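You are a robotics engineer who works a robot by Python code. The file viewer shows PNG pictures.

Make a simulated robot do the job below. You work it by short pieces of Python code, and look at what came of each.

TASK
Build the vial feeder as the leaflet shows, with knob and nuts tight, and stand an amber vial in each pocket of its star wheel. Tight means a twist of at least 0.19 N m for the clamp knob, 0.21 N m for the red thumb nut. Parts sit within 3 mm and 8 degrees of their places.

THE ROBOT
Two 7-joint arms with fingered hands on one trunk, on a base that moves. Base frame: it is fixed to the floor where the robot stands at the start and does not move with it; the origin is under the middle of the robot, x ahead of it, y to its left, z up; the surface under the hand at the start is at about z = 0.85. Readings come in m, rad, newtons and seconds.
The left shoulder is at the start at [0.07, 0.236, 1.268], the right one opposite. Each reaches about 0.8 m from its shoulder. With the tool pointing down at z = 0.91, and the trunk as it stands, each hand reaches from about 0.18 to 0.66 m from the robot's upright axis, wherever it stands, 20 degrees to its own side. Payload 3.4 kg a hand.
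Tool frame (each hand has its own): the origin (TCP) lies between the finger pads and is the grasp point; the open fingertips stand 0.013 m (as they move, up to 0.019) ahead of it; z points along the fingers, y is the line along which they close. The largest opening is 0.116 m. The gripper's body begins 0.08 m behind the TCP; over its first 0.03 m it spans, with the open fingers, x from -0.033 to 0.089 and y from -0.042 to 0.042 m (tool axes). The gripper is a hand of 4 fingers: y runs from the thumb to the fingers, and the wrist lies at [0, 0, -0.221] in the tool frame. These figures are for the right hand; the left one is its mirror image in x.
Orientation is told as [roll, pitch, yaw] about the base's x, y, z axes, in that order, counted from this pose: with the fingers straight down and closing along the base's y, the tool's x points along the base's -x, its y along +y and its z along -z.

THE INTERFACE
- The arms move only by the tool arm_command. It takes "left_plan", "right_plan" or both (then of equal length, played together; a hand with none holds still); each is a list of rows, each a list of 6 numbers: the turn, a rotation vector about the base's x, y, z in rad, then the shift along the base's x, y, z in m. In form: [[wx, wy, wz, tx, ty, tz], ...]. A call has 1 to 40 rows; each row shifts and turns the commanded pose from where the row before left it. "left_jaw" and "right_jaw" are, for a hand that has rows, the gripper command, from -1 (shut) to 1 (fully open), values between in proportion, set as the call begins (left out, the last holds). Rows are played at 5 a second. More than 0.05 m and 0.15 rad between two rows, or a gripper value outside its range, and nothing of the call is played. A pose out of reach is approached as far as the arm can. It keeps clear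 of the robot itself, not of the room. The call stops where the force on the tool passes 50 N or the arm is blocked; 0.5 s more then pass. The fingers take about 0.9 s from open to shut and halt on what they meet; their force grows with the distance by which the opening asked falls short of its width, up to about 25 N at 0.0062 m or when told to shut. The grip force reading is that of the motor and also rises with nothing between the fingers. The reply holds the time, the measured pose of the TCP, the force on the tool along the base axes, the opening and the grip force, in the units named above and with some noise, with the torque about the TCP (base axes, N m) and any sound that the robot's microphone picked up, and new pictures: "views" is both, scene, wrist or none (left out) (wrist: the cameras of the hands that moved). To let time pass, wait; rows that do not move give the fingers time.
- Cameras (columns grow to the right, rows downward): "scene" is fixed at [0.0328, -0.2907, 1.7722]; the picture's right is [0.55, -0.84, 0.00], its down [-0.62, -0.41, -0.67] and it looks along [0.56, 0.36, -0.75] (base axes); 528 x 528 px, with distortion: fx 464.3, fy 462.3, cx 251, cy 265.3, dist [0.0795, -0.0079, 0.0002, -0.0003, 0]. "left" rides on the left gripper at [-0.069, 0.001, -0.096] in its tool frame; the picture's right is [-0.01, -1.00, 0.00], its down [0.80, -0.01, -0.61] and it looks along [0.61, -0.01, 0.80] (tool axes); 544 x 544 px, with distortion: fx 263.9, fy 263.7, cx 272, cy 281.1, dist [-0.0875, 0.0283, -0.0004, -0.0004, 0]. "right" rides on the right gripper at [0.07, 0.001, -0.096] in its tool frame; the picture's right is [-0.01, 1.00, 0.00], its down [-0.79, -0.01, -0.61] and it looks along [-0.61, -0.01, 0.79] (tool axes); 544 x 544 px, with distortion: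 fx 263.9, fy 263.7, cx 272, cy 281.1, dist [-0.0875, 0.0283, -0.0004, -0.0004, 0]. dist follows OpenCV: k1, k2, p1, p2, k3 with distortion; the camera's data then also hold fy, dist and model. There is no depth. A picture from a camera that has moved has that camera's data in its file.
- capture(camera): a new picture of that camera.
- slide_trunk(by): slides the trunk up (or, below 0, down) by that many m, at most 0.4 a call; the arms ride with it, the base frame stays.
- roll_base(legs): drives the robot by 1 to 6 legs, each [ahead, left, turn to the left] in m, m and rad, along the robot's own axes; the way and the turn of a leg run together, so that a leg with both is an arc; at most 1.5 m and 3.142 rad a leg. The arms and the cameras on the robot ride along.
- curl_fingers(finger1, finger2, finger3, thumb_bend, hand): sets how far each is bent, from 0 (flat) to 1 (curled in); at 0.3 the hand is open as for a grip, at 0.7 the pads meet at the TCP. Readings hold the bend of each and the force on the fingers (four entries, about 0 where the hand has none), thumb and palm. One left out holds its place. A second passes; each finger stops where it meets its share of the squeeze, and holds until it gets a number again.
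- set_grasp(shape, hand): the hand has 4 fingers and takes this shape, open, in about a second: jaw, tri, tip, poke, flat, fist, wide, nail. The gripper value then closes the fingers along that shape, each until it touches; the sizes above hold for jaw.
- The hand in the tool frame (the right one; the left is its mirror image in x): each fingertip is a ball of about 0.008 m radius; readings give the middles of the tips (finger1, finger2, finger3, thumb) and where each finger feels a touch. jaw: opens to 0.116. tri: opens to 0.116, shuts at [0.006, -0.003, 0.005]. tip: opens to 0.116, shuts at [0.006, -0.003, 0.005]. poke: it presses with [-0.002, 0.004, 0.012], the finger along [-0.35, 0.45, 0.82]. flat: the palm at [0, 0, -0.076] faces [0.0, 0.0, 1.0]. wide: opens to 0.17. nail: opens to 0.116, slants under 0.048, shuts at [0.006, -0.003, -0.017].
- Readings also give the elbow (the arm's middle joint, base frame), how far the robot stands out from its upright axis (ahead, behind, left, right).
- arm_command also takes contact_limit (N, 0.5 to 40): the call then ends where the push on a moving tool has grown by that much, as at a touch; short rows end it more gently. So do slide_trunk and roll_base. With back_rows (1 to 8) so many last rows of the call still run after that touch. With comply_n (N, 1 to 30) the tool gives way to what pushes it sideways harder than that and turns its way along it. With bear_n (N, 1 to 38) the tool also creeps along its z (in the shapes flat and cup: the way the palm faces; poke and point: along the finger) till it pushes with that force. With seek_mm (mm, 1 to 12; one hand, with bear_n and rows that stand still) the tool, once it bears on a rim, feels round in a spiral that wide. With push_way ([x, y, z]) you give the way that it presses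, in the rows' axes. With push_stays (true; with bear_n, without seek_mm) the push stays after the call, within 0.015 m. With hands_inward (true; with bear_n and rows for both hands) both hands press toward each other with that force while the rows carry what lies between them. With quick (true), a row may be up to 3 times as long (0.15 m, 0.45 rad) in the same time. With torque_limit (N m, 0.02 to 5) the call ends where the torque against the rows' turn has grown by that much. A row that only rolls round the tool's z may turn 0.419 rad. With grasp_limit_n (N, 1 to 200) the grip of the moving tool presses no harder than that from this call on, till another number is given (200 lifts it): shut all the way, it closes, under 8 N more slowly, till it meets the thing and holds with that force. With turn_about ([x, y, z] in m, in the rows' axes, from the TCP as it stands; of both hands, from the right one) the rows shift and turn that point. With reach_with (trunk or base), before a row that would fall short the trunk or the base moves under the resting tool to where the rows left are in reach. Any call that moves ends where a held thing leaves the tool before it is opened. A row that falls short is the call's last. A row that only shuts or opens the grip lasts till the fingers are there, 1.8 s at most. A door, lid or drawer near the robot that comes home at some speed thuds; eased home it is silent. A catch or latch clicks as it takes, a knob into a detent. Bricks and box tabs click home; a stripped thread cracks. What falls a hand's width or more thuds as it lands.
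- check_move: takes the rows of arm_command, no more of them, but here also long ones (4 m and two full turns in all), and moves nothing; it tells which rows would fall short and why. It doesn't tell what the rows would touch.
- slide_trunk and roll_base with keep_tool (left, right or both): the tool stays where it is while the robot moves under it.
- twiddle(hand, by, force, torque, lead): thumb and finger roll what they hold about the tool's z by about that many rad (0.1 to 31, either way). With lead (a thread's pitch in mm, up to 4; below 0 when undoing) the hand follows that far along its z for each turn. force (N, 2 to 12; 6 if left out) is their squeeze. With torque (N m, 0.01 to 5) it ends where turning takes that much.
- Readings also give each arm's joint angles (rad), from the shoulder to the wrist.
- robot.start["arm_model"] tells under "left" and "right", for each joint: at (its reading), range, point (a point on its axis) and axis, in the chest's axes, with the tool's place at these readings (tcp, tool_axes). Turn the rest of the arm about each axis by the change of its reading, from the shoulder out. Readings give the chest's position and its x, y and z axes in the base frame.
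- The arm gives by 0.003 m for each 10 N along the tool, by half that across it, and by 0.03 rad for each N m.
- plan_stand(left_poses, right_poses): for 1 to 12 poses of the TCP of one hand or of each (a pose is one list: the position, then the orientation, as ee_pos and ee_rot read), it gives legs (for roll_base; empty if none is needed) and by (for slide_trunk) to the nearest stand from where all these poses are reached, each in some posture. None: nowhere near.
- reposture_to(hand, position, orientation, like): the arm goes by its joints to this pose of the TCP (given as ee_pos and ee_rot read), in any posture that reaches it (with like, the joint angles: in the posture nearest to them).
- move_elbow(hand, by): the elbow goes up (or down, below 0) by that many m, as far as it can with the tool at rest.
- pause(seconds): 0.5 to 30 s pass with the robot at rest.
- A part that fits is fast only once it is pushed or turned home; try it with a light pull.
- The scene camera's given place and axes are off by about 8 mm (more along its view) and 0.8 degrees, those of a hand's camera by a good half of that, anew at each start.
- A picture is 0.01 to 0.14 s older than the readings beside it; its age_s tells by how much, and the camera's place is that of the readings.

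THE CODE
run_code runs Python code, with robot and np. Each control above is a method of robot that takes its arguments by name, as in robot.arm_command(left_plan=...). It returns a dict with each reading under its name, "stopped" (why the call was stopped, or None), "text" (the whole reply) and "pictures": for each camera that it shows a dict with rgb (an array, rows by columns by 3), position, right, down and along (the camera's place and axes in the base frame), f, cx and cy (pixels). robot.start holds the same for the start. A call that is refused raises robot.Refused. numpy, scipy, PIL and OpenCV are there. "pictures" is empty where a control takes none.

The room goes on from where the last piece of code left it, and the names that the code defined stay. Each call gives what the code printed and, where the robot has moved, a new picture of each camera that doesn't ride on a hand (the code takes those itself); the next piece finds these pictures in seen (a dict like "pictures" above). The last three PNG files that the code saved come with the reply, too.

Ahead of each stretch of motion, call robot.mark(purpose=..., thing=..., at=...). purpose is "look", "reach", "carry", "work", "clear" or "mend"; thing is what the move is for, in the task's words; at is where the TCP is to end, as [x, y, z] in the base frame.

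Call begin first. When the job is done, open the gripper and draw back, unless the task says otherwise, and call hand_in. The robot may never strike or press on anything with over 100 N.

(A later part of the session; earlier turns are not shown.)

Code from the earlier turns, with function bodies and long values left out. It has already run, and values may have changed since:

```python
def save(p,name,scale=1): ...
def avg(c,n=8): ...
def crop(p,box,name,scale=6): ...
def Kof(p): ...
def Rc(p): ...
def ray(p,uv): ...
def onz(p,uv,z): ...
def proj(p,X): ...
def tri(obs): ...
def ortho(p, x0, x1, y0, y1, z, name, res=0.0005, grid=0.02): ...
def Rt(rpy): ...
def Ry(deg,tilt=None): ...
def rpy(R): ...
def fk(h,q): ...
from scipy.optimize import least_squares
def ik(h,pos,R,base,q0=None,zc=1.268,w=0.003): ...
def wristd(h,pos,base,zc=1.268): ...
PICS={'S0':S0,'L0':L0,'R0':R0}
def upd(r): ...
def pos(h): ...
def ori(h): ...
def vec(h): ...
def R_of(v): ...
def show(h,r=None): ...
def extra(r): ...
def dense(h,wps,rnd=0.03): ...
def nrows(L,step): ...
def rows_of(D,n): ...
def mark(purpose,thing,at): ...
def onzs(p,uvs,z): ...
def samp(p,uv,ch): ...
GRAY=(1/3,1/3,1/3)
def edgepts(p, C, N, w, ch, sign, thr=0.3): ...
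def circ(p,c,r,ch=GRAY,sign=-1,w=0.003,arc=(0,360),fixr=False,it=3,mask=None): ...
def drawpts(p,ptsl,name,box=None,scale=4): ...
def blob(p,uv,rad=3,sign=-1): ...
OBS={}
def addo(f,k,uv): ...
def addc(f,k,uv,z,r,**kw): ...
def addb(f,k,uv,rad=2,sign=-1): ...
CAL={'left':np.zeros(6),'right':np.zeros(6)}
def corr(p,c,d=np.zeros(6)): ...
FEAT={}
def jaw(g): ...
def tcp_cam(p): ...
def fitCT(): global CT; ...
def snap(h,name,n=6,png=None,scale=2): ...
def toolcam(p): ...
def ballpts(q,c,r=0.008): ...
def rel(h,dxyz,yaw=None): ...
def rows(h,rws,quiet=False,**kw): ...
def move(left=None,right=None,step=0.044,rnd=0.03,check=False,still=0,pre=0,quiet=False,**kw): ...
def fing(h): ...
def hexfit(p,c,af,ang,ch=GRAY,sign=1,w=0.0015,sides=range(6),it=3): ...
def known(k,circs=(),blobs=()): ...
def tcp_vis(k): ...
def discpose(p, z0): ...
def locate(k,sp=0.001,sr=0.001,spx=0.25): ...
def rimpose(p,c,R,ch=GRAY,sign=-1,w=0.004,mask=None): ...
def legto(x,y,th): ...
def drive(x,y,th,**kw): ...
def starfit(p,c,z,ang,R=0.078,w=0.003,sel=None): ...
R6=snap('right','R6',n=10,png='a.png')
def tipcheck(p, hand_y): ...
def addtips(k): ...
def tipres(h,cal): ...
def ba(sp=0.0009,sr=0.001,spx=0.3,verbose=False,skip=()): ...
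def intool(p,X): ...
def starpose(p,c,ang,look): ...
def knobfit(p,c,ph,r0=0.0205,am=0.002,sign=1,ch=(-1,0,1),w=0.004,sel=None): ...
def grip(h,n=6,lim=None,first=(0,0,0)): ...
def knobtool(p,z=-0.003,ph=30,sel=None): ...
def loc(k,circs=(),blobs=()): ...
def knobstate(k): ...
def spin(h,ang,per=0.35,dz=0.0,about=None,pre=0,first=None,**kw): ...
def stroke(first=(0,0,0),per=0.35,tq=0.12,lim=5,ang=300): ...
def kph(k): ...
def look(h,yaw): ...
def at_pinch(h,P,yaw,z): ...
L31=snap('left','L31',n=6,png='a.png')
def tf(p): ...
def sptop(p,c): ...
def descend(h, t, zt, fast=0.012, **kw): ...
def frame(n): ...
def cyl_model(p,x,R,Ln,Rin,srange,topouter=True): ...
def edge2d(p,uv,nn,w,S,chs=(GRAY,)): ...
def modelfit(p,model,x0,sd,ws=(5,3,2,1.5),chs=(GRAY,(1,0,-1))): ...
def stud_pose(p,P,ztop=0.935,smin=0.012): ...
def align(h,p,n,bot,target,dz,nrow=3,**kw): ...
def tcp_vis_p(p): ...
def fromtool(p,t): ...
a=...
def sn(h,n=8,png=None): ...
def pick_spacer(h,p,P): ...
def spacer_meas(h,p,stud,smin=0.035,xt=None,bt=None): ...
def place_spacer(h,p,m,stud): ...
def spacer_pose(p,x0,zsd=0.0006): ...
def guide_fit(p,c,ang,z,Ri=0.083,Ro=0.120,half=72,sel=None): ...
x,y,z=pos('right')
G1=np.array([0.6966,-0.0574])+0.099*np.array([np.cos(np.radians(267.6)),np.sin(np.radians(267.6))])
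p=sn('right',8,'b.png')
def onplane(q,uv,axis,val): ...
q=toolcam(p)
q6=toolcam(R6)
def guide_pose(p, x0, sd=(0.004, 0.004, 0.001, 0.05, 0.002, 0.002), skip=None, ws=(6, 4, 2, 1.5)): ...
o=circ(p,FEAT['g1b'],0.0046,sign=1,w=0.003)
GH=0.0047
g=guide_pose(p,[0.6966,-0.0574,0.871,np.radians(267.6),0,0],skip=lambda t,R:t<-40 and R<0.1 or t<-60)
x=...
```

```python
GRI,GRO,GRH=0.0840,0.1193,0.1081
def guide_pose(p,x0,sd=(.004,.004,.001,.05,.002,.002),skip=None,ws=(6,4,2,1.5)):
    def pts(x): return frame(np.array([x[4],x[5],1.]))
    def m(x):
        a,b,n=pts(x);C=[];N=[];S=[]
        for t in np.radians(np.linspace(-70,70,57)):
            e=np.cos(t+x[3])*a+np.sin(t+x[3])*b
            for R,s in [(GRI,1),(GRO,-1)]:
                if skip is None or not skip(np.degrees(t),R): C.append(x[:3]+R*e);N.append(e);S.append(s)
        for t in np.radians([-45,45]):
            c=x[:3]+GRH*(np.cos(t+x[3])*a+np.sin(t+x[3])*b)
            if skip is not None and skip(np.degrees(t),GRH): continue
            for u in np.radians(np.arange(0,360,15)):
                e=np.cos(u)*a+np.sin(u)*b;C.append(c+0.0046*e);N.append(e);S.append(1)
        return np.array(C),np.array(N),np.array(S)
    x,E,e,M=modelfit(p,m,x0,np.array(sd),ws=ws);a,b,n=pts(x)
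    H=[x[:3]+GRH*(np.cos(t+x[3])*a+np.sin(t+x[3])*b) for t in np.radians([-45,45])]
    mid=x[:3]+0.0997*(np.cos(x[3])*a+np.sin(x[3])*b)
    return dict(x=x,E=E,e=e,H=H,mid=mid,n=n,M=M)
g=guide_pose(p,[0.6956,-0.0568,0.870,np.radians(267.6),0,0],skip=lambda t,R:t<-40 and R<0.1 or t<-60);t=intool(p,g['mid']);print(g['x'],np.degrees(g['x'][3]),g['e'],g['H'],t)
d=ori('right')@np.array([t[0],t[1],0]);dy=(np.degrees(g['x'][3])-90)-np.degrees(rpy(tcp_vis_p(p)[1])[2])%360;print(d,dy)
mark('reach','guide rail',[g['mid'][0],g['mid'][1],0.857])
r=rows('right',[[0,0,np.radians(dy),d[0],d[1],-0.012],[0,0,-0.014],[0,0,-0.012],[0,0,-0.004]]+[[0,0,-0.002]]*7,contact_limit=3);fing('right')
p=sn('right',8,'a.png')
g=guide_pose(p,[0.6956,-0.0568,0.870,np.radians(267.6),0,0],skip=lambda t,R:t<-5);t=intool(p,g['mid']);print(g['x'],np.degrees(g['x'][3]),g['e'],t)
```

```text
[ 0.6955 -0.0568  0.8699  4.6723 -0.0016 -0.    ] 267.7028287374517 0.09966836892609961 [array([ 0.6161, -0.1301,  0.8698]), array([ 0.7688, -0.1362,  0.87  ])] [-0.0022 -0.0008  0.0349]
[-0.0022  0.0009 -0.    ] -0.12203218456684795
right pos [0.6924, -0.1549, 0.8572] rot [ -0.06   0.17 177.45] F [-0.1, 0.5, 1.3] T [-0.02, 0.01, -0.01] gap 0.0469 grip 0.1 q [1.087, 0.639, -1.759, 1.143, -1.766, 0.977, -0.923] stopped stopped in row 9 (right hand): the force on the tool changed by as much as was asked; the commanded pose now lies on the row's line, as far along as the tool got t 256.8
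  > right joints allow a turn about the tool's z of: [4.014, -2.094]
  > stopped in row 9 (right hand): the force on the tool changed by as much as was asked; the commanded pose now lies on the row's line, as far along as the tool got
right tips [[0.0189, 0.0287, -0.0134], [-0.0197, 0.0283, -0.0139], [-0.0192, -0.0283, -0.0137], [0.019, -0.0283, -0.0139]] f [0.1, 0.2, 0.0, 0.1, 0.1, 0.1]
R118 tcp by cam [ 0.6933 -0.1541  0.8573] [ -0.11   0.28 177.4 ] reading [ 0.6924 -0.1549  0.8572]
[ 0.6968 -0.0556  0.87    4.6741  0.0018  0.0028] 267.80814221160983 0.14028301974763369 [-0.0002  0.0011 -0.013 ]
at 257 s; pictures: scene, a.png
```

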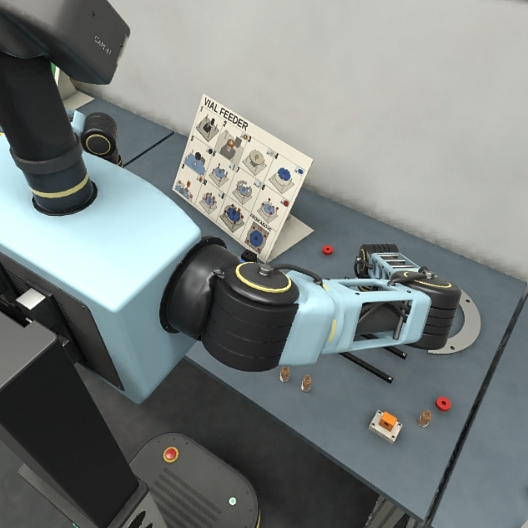

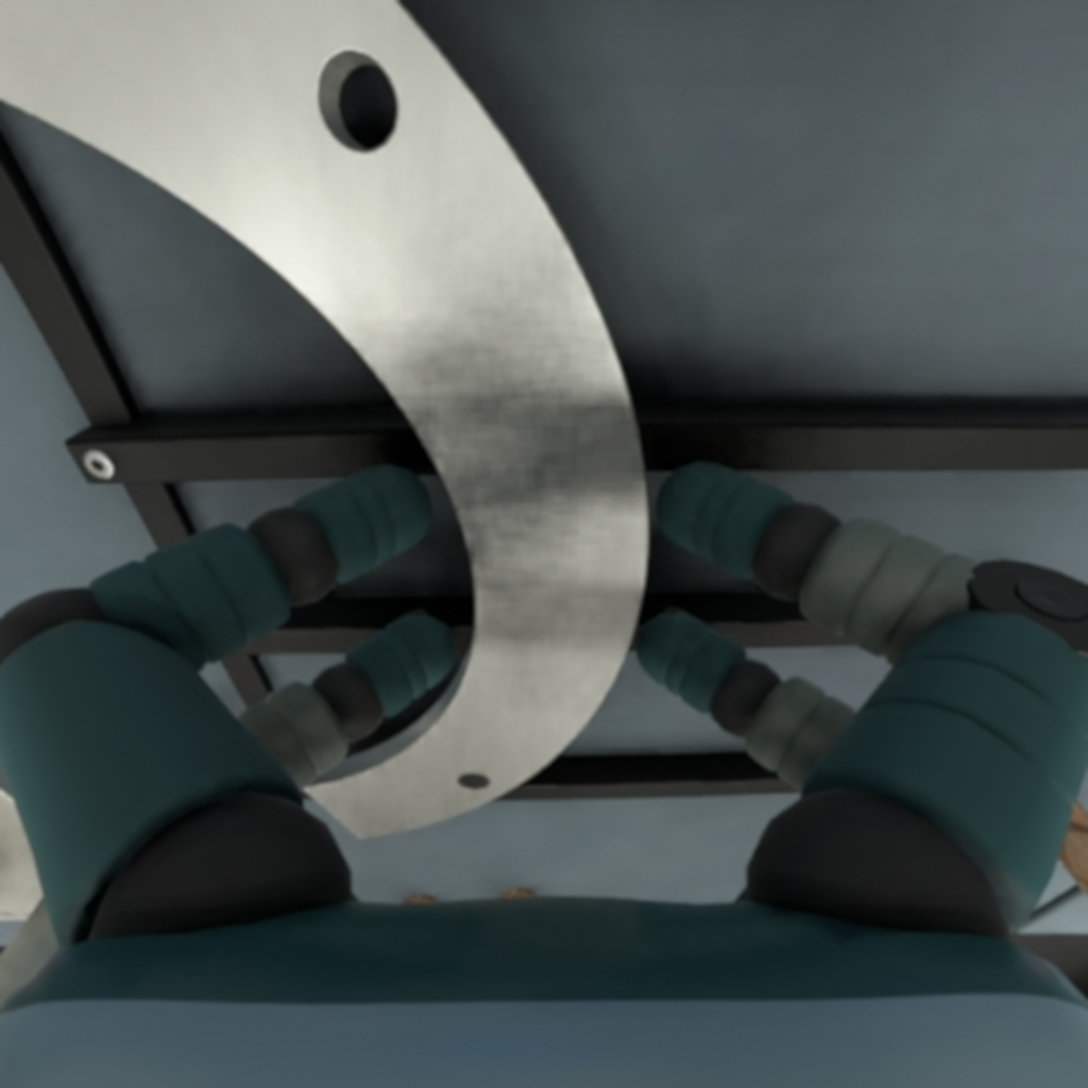

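```python
d=ori('right')@np.array([0,0.001,0])
r=rows('right',[[d[0],d[1],0]]+[[0,0,0]]*5,jaw=-1,grasp_limit_n=10,bear_n=3);fing('right')
p=sn('right',6)
g=guide_pose(p,g['x'],skip=lambda t,R:t<-5 or abs(t-10)<9);t=intool(p,g['mid']);print(g['x'],np.degrees(g['x'][3]),g['e'],t)
mark('carry','guide rail',[0.692,-0.156,0.88])
r=rows('right',[[0,0,0.003],[0,0,0.006],[0,0,0.008],[0,0,0.008],[0,0,0],[0,0,0]]);fing('right');print(r['right_mean force'])
p=sn('right',8,'a.png')
x0=g['x'].copy();x0[2]+=0.024
g=guide_pose(p,x0,sd=(.004,.004,.003,.05,.05,.05),skip=lambda t,R:t<-5 and R!=GRH or abs(t-10)<9);t=intool(p,g['mid']);print(g['x'],np.degrees(g['x'][3]),g['e'],t)
```

```text
right pos [0.6924, -0.1553, 0.859] rot [ -0.06   0.29 177.45] F [1.4, 0.6, 3.8] T [-0.01, 0.05, 0.01] gap 0.0272 grip 10.4 q [1.087, 0.639, -1.758, 1.141, -1.763, 0.979, -0.929] stopped None t 258.7
  > right joints allow a turn about the tool's z of: [4.014, -2.094]
right tips [[0.0186, 0.0194, -0.0174], [-0.0196, 0.0213, -0.0182], [-0.0188, -0.0201, -0.0187], [0.0187, -0.0207, -0.0178]] f [6.8, 7.0, 6.7, 0.1, 7.1, 0.1]
R119 tcp by cam [ 0.6936 -0.1555  0.8586] [  0.02   0.28 177.45] reading [ 0.6924 -0.1553  0.859 ]
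[ 0.6969 -0.0562  0.8702  4.6708  0.002   0.0034] 267.6182450675473 0.14603383025038016 [-0.0007  0.0003 -0.0119]
right pos [0.6917, -0.1554, 0.8824] rot [  0.06   0.29 177.45] F [-0.5, -0.2, -2.3] T [0.01, 0.02, 0.02] gap 0.027 grip 9.7 q [1.131, 0.689, -1.756, 1.237, -1.777, 1.025, -0.888] stopped None t 260.0
  > right joints allow a turn about the tool's z of: [4.014, -2.094]
right tips [[0.0186, 0.0194, -0.0174], [-0.0188, 0.0199, -0.0181], [-0.0188, -0.0201, -0.0187], [0.0187, -0.0207, -0.0178]] f [7.1, 7.0, 6.2, 0.1, 6.8, 0.0]
[-0.09, -0.26, -1.32]
R120 tcp by cam [ 0.6928 -0.1561  0.8811] [  0.02   0.3  177.36] reading [ 0.6917 -0.1554  0.8824]
[ 0.6963 -0.057   0.8934  4.6713 -0.0004 -0.0071] 267.64419718709644 0.20637873397675974 [-0.0005  0.0005 -0.0116]
at 260 s; pictures: scene, a.png
```

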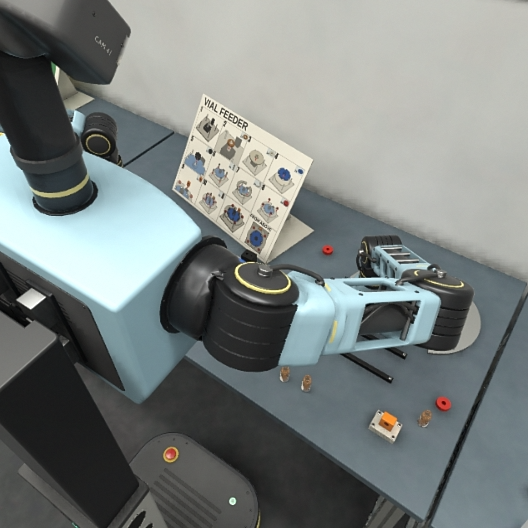

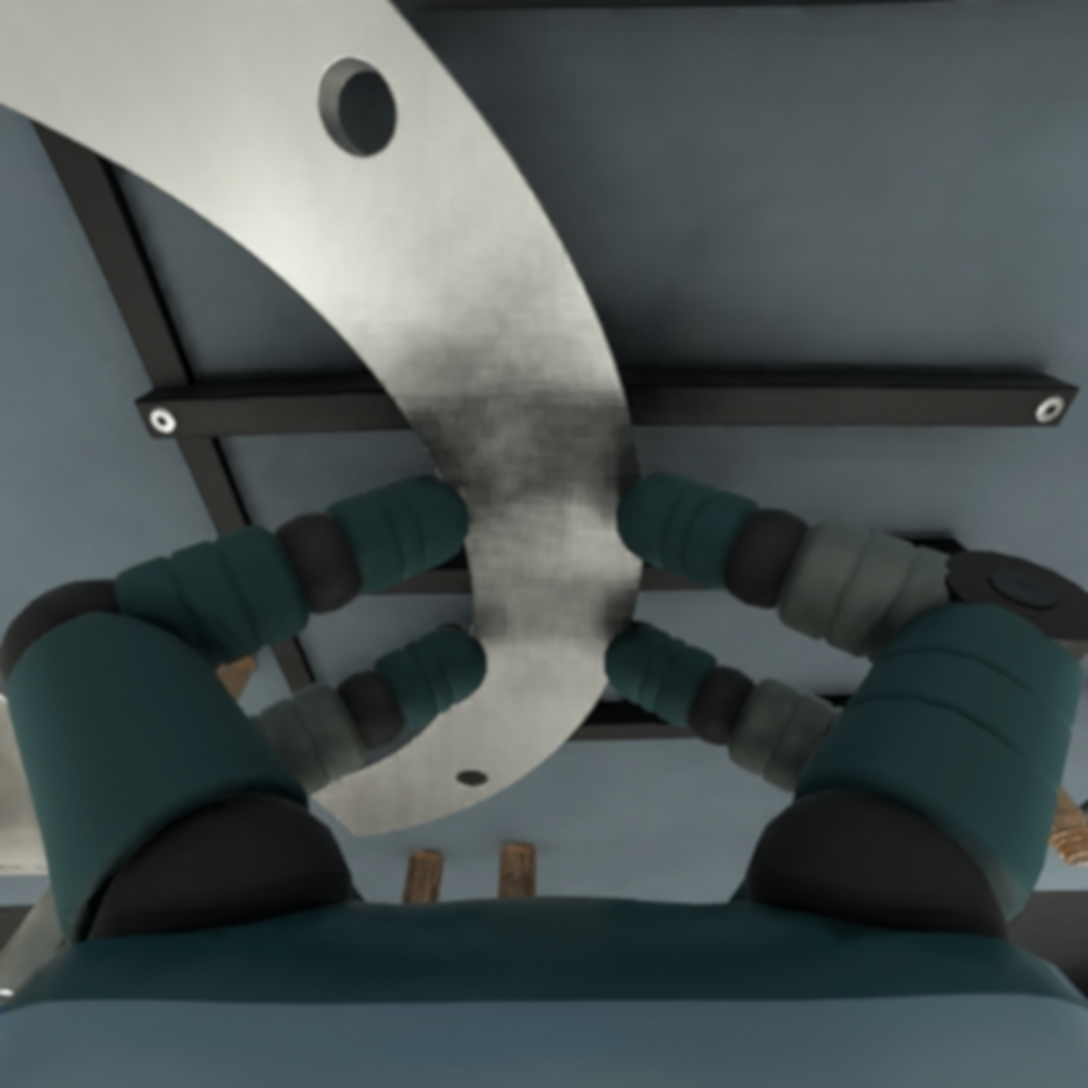

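```python
GT=[intool(p,H) for H in g['H']];GC=intool(p,g['x'][:3]);print(GT,GC)
x,y,z=pos('right')
Tg=FEAT['shaft'][:2]-(Ry(177.5)@GC)[:2];print(Tg)
mark('carry','guide rail',[Tg[0],Tg[1],0.943])
r=move(right=[[x,y,0.945,177.5],[x-0.02,y+0.03,0.968,177.5],[Tg[0]+0.01,Tg[1]-0.03,0.968,177.5],[Tg[0],Tg[1],0.958,177.5],[Tg[0],Tg[1],0.946,177.5]],step=0.026,rnd=0.02,still=3);fing('right')
p=sn('right',12,'a.png');pl=sn('left',6,'b.png')
```

```text
[array([-0.0771, -0.0224, -0.0122]), array([ 0.0758, -0.0232, -0.0114])] [-0.001  -0.0992 -0.0124]
[0.572  0.0638]
right pos [0.5734, 0.0627, 0.9435] rot [  0.11  -0.4  177.33] F [-0.2, 0.0, -1.6] T [-0.04, -0.01, 0.0] gap 0.0261 grip 9.5 q [1.189, 0.415, -1.784, 1.73, -1.988, 1.283, -0.115] stopped None t 263.7
  > right joints allow a turn about the tool's z of: [3.665, -2.967]
right tips [[0.0186, 0.0194, -0.0174], [-0.0188, 0.0199, -0.0181], [-0.0188, -0.0201, -0.0187], [0.0187, -0.0207, -0.0178]] f [7.3, 6.3, 7.0, 0.0, 7.0, 0.0]
R121 tcp by cam [0.5728 0.0625 0.9438] [  0.15  -0.25 177.34] reading [0.5734 0.0627 0.9435]
L122 tcp by cam [0.5305 0.4103 1.0304] [  -0.23   -0.07 -109.9 ] reading [0.5302 0.4103 1.0307]
at 264 s; pictures: scene, a.png, b.png
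```

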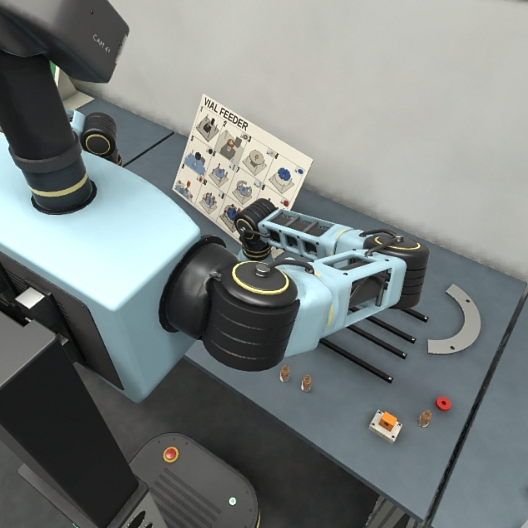

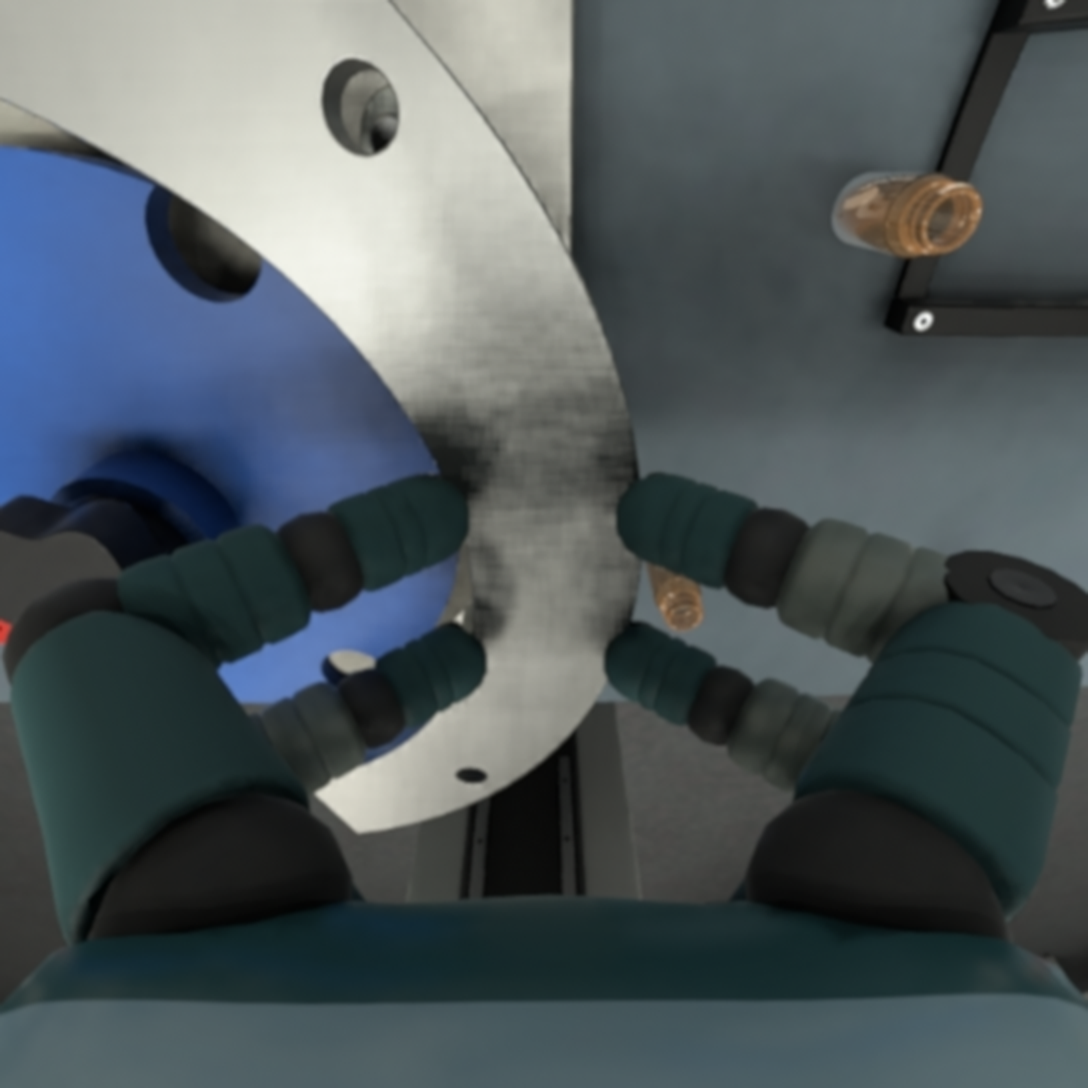

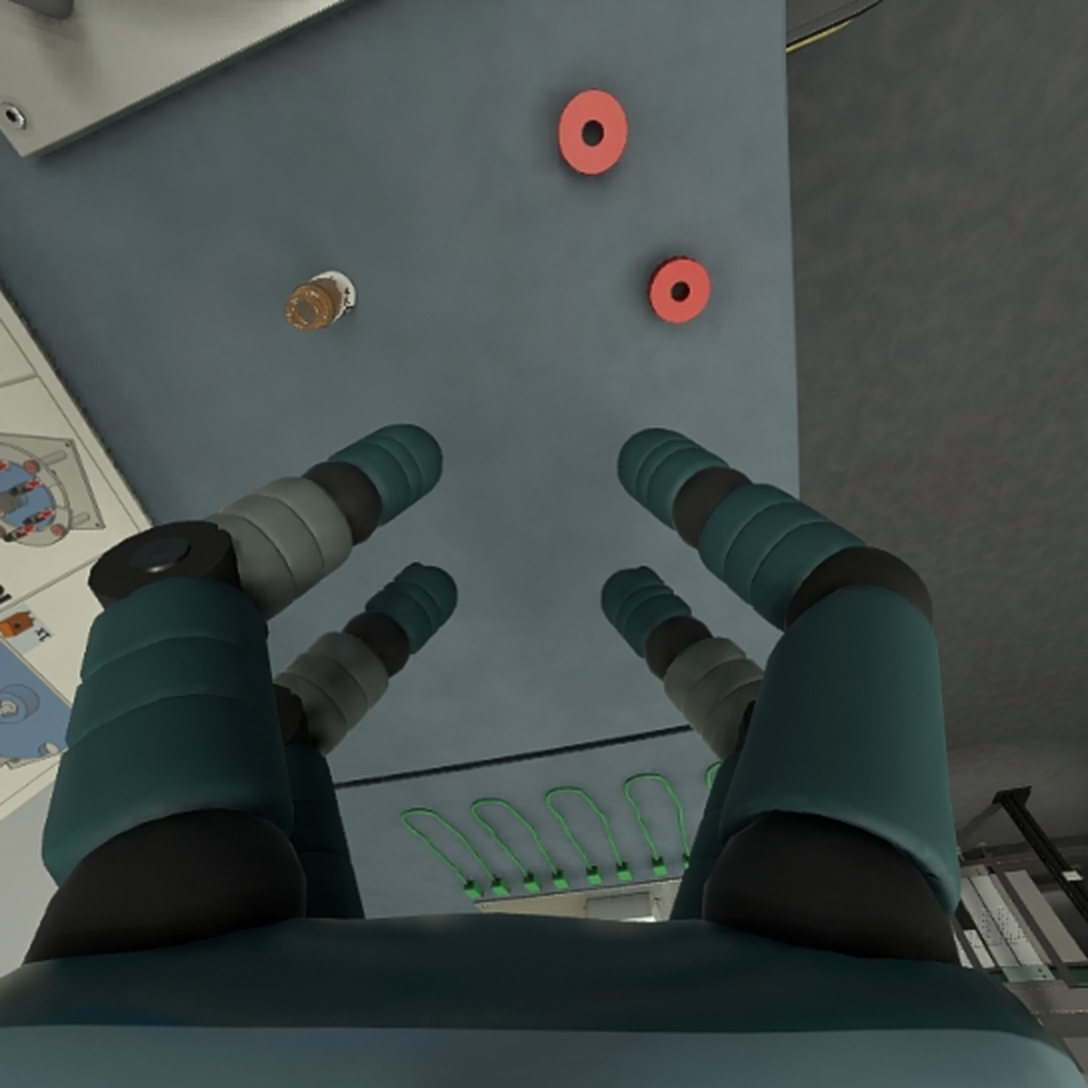

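```python
pg=p;kg='R121'
known('L31',['stFR','stNL'],[('scFR',4,-1),('scNL',4,-1),('scFL',2,-1)]);locate('L31')
def star_model(x,angs=None,rim=True,z=None,pk=None):
    # x: cx,cy,z,angle, Rp, rp
    C=[];N=[]
    for k in range(6):
        a=x[3]+np.radians(60*k)
        if pk is not None and k not in pk: continue
        c=np.r_[x[0]+x[4]*np.cos(a),x[1]+x[4]*np.sin(a),x[2]]
        for u in np.radians(np.linspace(75,285,18)):
            e=np.array([np.cos(a+u),np.sin(a+u),0]);C.append(c+x[5]*e);N.append(-e)
    if rim:
        for k in range(6):
            for u in np.radians(np.linspace(12,48,10)):
                a=x[3]+np.radians(60*k)+u
                if angs is None or abs((np.degrees(a)-angs[0]+180)%360-180)<angs[1]:
                    e=np.array([np.cos(a),np.sin(a),0]);C.append(np.r_[x[:2],x[2]]+0.078*e);N.append(e)
    return np.array(C),np.array(N),-np.ones(len(C))
def modelfit1(p,model,x0,sd,**kw): return modelfit(p,model,x0,sd,**kw)
x,E,e,M=modelfit(L31,lambda x:star_model(x,(228,85),pk=[1,2,3,4]),[0.5752,0.163,0.9272,np.radians(87.6),0.071,0.0105],np.array([.002,.002,.001,.05,.003,.002]),chs=((-1,0,1),))
print(x,np.degrees(x[3]),e);STAR=x.copy()
drawpts(L31,[E],'b.png',(110,40,420,310),4)
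known(kg,[],[('rk5',7,1)]);locate(kg)
x0=np.r_[fromtool(pg,GC),np.radians(267.5),0,0]
g=guide_pose(pg,x0,sd=(.002,.002,.001,.02,.02,.02),skip=lambda t,R:t<-5 and R!=GRH or abs(t-10)<9 or (R==GRO and t>22) or (R==GRI and t>50));print(g['x'],np.degrees(g['x'][3]),g['e'],g['H'],[intool(pg,H) for H in g['H']])
print(FEAT['stNR'],FEAT['stFR'])
a=np.radians(np.arange(0,360,15));ring=np.c_[np.cos(a),np.sin(a),0*a]
drawpts(pg,[g['E'],proj(pg,star_model(STAR,(300,60),pk=[4,2])[0]),proj(pg,FEAT['stFR']+0.003*ring)],'a.png',(0,0,400,420),3)
crop(pg,(150,20,215,90),'c.png',12)
```

```text
L31 stFR [0.001  0.0001 0.    ] 0.0030 0.00004
L31 stNL [0.0002 0.0006 0.    ] 0.0030 0.00004
L31 scFR [-0.2832  0.7395]
L31 scNL [0.2505 0.3816]
L31 scFL [-0.4495  0.9088]
locate L31 [-0.29 -0.09 -0.68 -0.24  0.28 -0.49] {'scNL': [-0.1, 0.2], 'scFL': [0.4, -0.2], 'stNL': [0.0, 0.1], 'scFR': [-0.1, 0.0], 'stFR': [-0.0, -0.1]} tcp [0.5739 0.1645 0.9934]
Traceback (most recent call last):
  File "code77", line 21, in <module>
    x,E,e,M=modelfit(L31,lambda x:star_model(x,(228,85),pk=[1,2,3,4]),[0.5752,0.163,0.9272,np.radians(87.6),0.071,0.0105],np.array([.002,.002,.001,.05,.003,.002]),chs=((-1,0,1),))
            ~~~~~~~~^^^^^^^^^^^^^^^^^^^^^^^^^^^^^^^^^^^^^^^^^^^^^^^^^^^^^^^^^^^^^^^^^^^^^^^^^^^^^^^^^^^^^^^^^^^^^^^^^^^^^^^^^^^^^^^^^^^^^^^^^^^^^^^^^^^^^^^^^^^^^^^^^^^^^^^^^^^^^^^
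  File "code58", line 31, in modelfit
    s=least_squares(f,x,loss='cauchy',f_scale=1.5,x_scale=sd);x=s.x
  File "code58", line 30, in f
    def f(x): return np.r_[(((proj(p,model(x)[0])-E)*nn).sum(1)/0.3)[ok],(x-x0)/sd]
                              ~~~~~~~~~~~~~~~~~~~^~
ValueError: operands could not be broadcast together with shapes (99,2) (101,2)
at 264 s; pictures: none, as the robot has not moved
```

```python
def star_model(x,angs=None,pk=range(6)):
    C=[];N=[]
    for k in pk:
        a=x[3]+np.radians(60*k)
        c=np.r_[x[0]+x[4]*np.cos(a),x[1]+x[4]*np.sin(a),x[2]]
        for u in np.radians(np.linspace(75,285,18)):
            e=np.array([np.cos(a+u),np.sin(a+u),0]);C.append(c+x[5]*e);N.append(-e)
    if angs is not None:
        for k in range(6):
            for u in np.linspace(12,48,10):
                if abs((87.6+60*k+u-angs[0]+180)%360-180)<angs[1]:
                    a=x[3]+np.radians(60*k+u);e=np.array([np.cos(a),np.sin(a),0]);C.append(np.r_[x[:2],x[2]]+0.078*e);N.append(e)
    return np.array(C),np.array(N),-np.ones(len(C))
x,E,e,M=modelfit(L31,lambda x:star_model(x,(228,85),pk=[1,2,3]),[0.5752,0.163,0.9272,np.radians(87.6),0.071,0.0105],np.array([.002,.002,.001,.05,.003,.002]),chs=((-1,0,1),))
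print(x,np.degrees(x[3]),e);STAR=x.copy()
drawpts(L31,[E],'b.png',(110,40,420,310),4)
known(kg,[],[('rk5',7,1)]);locate(kg)
x0=np.r_[fromtool(pg,GC),np.radians(267.5),0,0]
g=guide_pose(pg,x0,sd=(.002,.002,.001,.02,.02,.02),skip=lambda t,R:t<-5 and R!=GRH or abs(t-10)<9 or (R==GRO and t>22) or (R==GRI and t>50));print(g['x'],np.degrees(g['x'][3]),g['e'],g['H'],[intool(pg,H) for H in g['H']])
print(FEAT['stNR'],FEAT['stFR'])
a=np.radians(np.arange(0,360,15));ring=np.c_[np.cos(a),np.sin(a),0*a]
drawpts(pg,[g['E'],proj(pg,star_model(STAR,(300,60),pk=[4,2])[0]),proj(pg,FEAT['stFR']+0.003*ring)],'a.png',(0,0,400,420),3)
drawpts(pg,[proj(pg,FEAT['stFR']+0.003*ring)],'c.png',(150,20,215,90),12)
```

```text
[0.575  0.1627 0.9271 1.5372 0.0721 0.0109] 88.07616469219386 0.04655931860022724
R121 rk5 [-0.7021  0.4829]
locate R121 [ 0.3  -0.27  0.11 -0.06 -0.05  0.05] {'rk5': [0.0, -0.0]} tcp [0.5731 0.0622 0.944 ]
[ 0.5774  0.1609  0.9543  4.6637 -0.0022  0.0217] 267.2091426825909 0.2267835728017341 [array([0.4974, 0.0883, 0.9557]), array([0.6501, 0.0808, 0.9562])] [array([-0.0769, -0.0225, -0.0115]), array([ 0.076 , -0.0221, -0.0126])]
[0.4958 0.0898 0.9349] [0.6487 0.0834 0.9349]
at 264 s; pictures: b.png, a.png, c.png
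```

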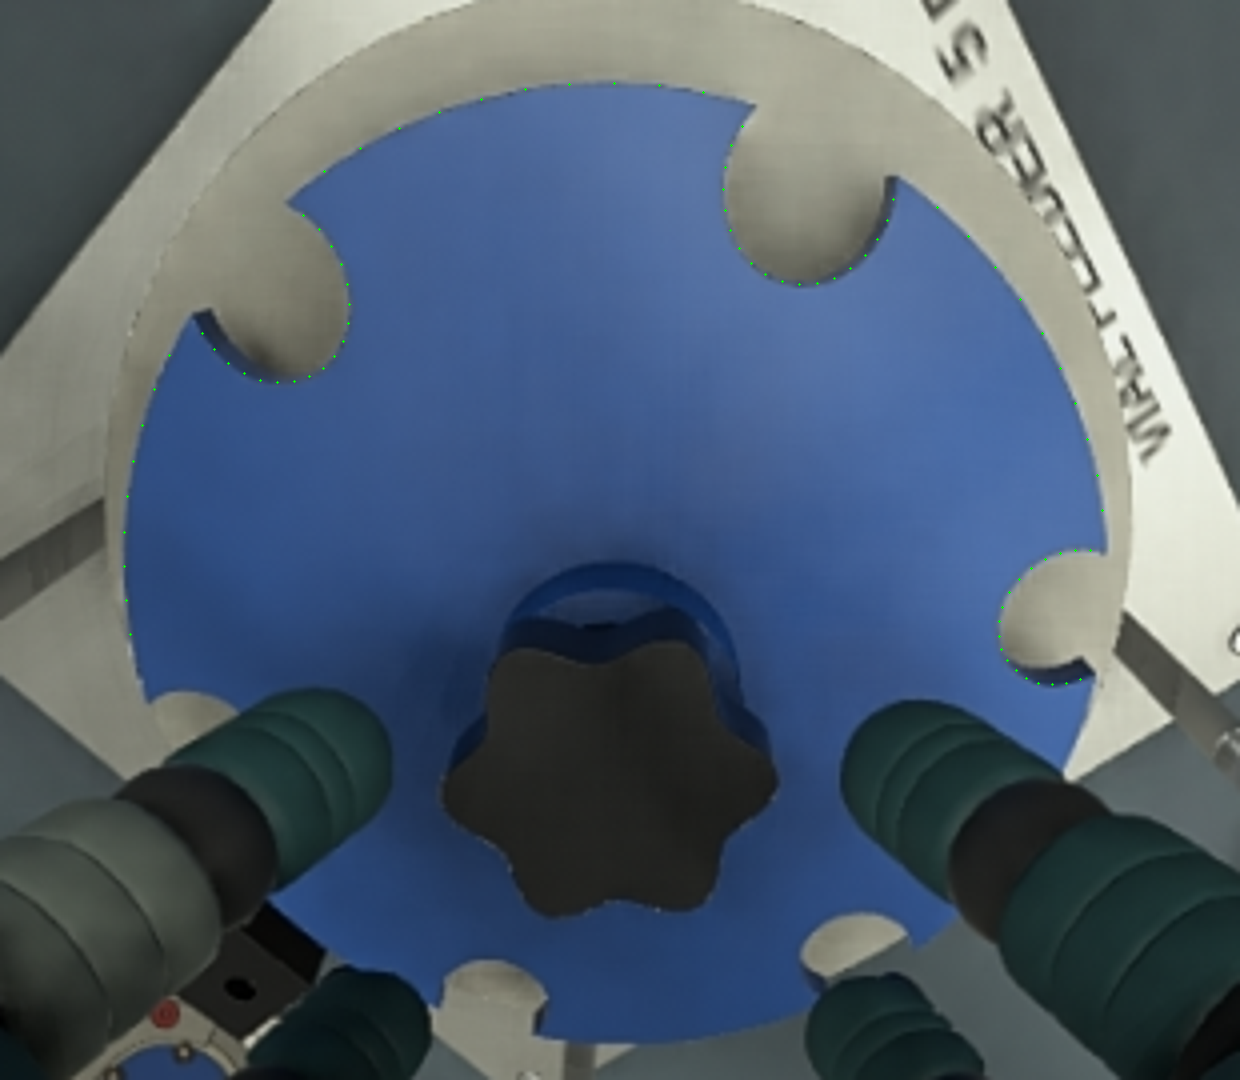

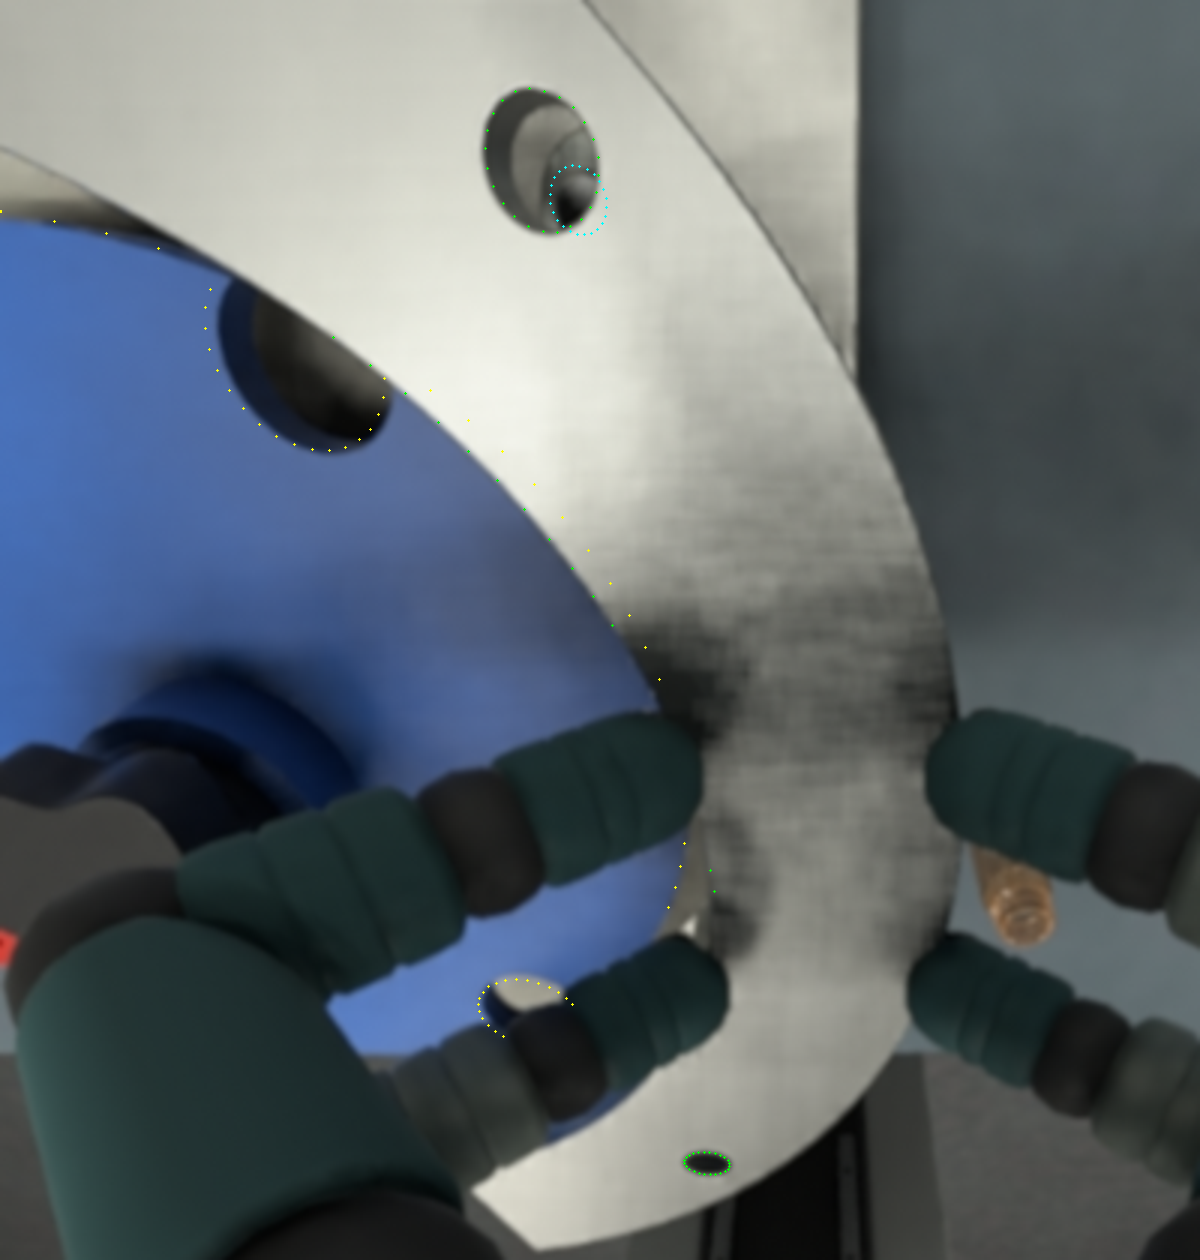

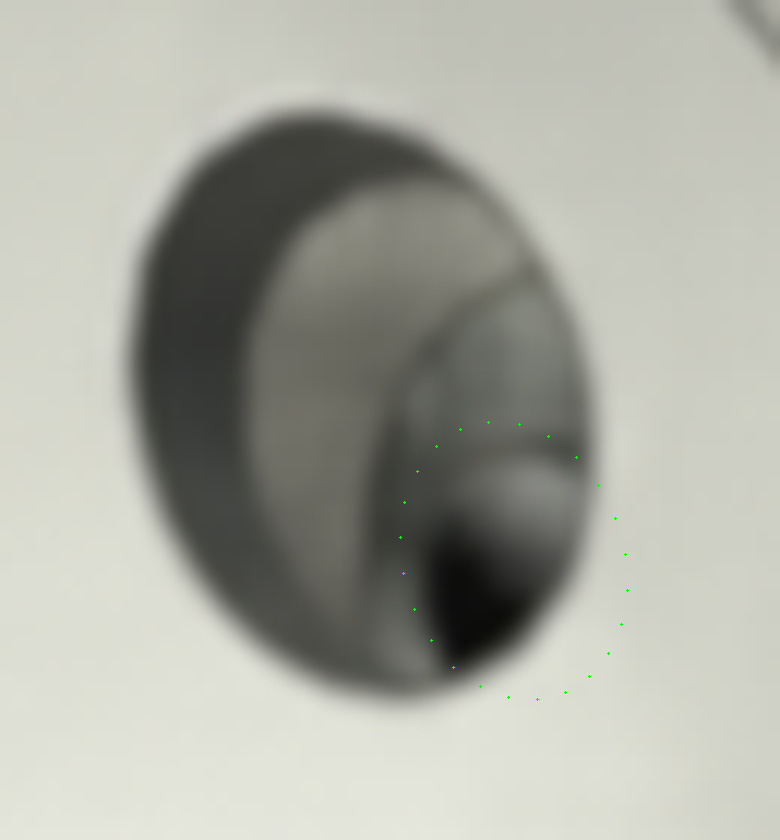

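```python
PC=np.mean([FEAT[k] for k in ['scNL','scNR','scFL','scFR']],0);PA=np.radians(-2.35);EX=np.array([np.cos(PA),np.sin(PA),0]);EY=np.array([-EX[1],EX[0],0])
def line_model(A,B,N,n=14,s=0): return np.linspace(A,B,n),np.tile(N,(n,1)),np.full(n,s)
def plate_edge(side,a,b,n=14):
    # side: 'R','L','N','F'; a,b along the edge from the plate's middle
    nrm,tan,half={'R':(-EY,EX,PH[1]),'L':(EY,EX,PH[1]),'N':(-EX,EY,PH[0]),'F':(EX,EY,PH[0])}[side]
    return line_model(PC+nrm*half+tan*a,PC+nrm*half+tan*b,nrm,n,-1)
PH=[0.12,0.11]
for k,sd_,a,b in [('L9','L',-0.1,0.0),('L9','R',-0.1,0.0),('L9','N',-0.05,0.1),('R2','R',-0.1,0.1),('R2','F',-0.1,-0.03)]:
    C,N,S=plate_edge(sd_,a,b);E,ok=edgepts(PICS[k],C,N,0.003,GRAY,-1);print(k,sd_,np.round(np.median(((E-C)*N).sum(1)[ok])*1000,2))
def locate2(p,parts,pts=(),sp=0.0012,sr=0.001,ws=(6,3,2,1.5)):
    # parts: list of ((C,N,S),channel); pts: list of (X,uv)
    d=np.zeros(6);cal=CAL[p['h']]
    for w in ws:
        q=corr(p,cal,d);L=[]
        for (C,N,S),ch in parts:
            uv=proj(q,C);nn=proj(q,C+1e-4*N)-uv;nn/=np.linalg.norm(nn,axis=1)[:,None]
            E,ok=edge2d(q,uv,nn,w,S,(ch,));ok&=(uv.min(1)>3)&(uv.max(1)<540);L.append((C[ok],nn[ok],E[ok]))
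        C,nn,E=[np.concatenate([l[i] for l in L]) for i in range(3)]
        def f(d):
            q=corr(p,cal,d);r=[((proj(q,C)-E)*nn).sum(1)/0.4,d/([sp]*3+[sr]*3)]
            for X,uv in pts: r.append((proj(q,X)[0]-uv)/0.25)
            return np.concatenate(r)
        s=least_squares(f,d,loss='cauchy',f_scale=2,x_scale=1e-3);d=s.x
    p.update(corr(p,cal,d));print('locate2',np.round(d*1000,2),'n',len(C),'res %.2f'%(np.median(np.abs(s.fun[:len(C)]))*.4),np.round(s.fun[len(C)+6:]*.25,1),'tcp',tcp_vis_p(p)[0]);return E
BL=(-1,0,1)
E=locate2(pg,[(star_model(STAR,(350,12),pk=[4,2]),BL),(star_model(STAR,(243,8),pk=[]),BL),(plate_edge('R',0.03,0.09),GRAY)],[(FEAT['rk5'],OBS['rk5'][kg])])
GT=[np.array([-0.077,-0.0224,-0.0118]),np.array([0.0759,-0.0226,-0.012])]
def guide_err(p,studs):
    H=[fromtool(p,t) for t in GT];S=[FEAT[s] for s in studs]
    d=(S[0]+S[1]-H[0]-H[1])/2;an=np.arctan2(*(S[1]-S[0])[[1,0]])-np.arctan2(*(H[1]-H[0])[[1,0]]);an=(an+np.pi)%(2*np.pi)-np.pi
    print('holes',H,'err',[(s-h)[:2] for s,h in zip(S,H)],'yaw',np.degrees(an));return d,an,(H[0]+H[1])/2
d,an,hm=guide_err(pg,['stNR','stFR'])
drawpts(pg,[E,proj(pg,FEAT['stFR']+0.003*ring)],'a.png',(0,0,400,420),3)
```

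```text
L9 L -1.65
L9 R -1.7
L9 N -0.7
R2 R 0.57
R2 F -0.73
locate2 [ 0.8  -0.22  2.01 -0.82 -0.36 -1.2 ] n 54 res 0.10 [-2.  -0.1] tcp [0.5736 0.0623 0.9458]
holes [array([0.4978, 0.0884, 0.9578]), array([0.6506, 0.0813, 0.9575])] err [array([-0.002 ,  0.0014]), array([-0.0019,  0.0021])] yaw 0.26685563406936663
at 264 s; pictures: a.png
```

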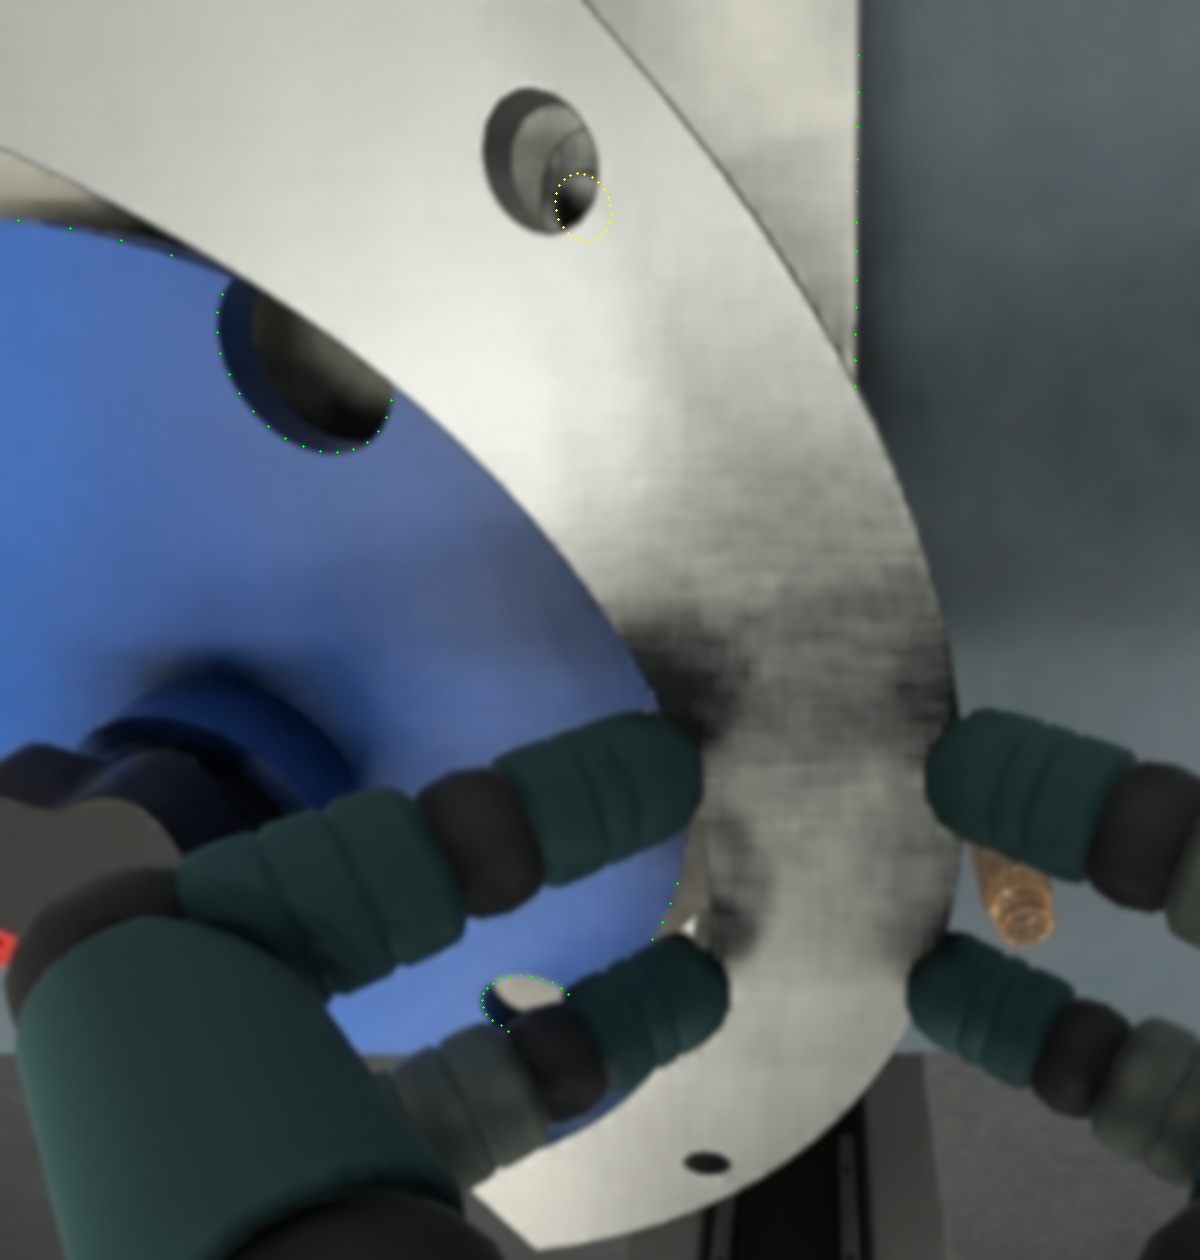

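```python
mark('carry','guide rail',[0.5716,0.064,0.934])
t0=tcp_vis_p(pg)[0]
r=rows('right',[[0,0,an/2,d[0]/2,d[1]/2,-0.004]]*2+[[0,0,-0.0035],[0,0,0]],turn_about=[float(v) for v in hm-t0])
p=sn('right',12)
b=blob(p,proj(p,FEAT['rk5'])[0],7,1)
E=locate2(p,[(star_model(STAR,(350,12),pk=[4,2]),BL),(star_model(STAR,(243,8),pk=[]),BL)],[(FEAT['rk5'],b)])
d,an,hm=guide_err(p,['stNR','stFR'])
drawpts(p,[E,proj(p,FEAT['stFR']+0.003*ring)],'a.png',(0,0,400,420),3)
drawpts(p,[proj(p,FEAT['stFR']+0.003*ring),proj(p,fromtool(p,GT[1])+0.0046*ring),proj(p,fromtool(p,GT[1])+0.0046*ring-[0,0,0.008])],'c.png',(150,20,215,90),12)
```

```text
right pos [0.5693, 0.0654, 0.9327] rot [  0.23  -0.11 177.85] F [-0.9, 0.0, -2.2] T [-0.11, -0.03, 0.0] gap 0.0261 grip 10.2 q [1.168, 0.401, -1.799, 1.712, -2.014, 1.265, -0.11] stopped None t 265.0
  > right joints allow a turn about the tool's z of: [3.665, -2.967]
R123 tcp by cam [0.5703 0.0644 0.9338] [  0.19  -0.07 177.73] reading [0.5693 0.0654 0.9327]
locate2 [-0.2   0.14  0.35  1.67  0.54 -0.65] n 33 res 0.04 [-0.5  0.2] tcp [0.5701 0.0647 0.9342]
holes [array([0.4941, 0.0902, 0.9461]), array([0.6469, 0.0842, 0.946 ])] err [array([ 0.0017, -0.0004]), array([ 0.0018, -0.0008])] yaw -0.15253212837408492
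at 265 s; pictures: scene, a.png, c.png
```

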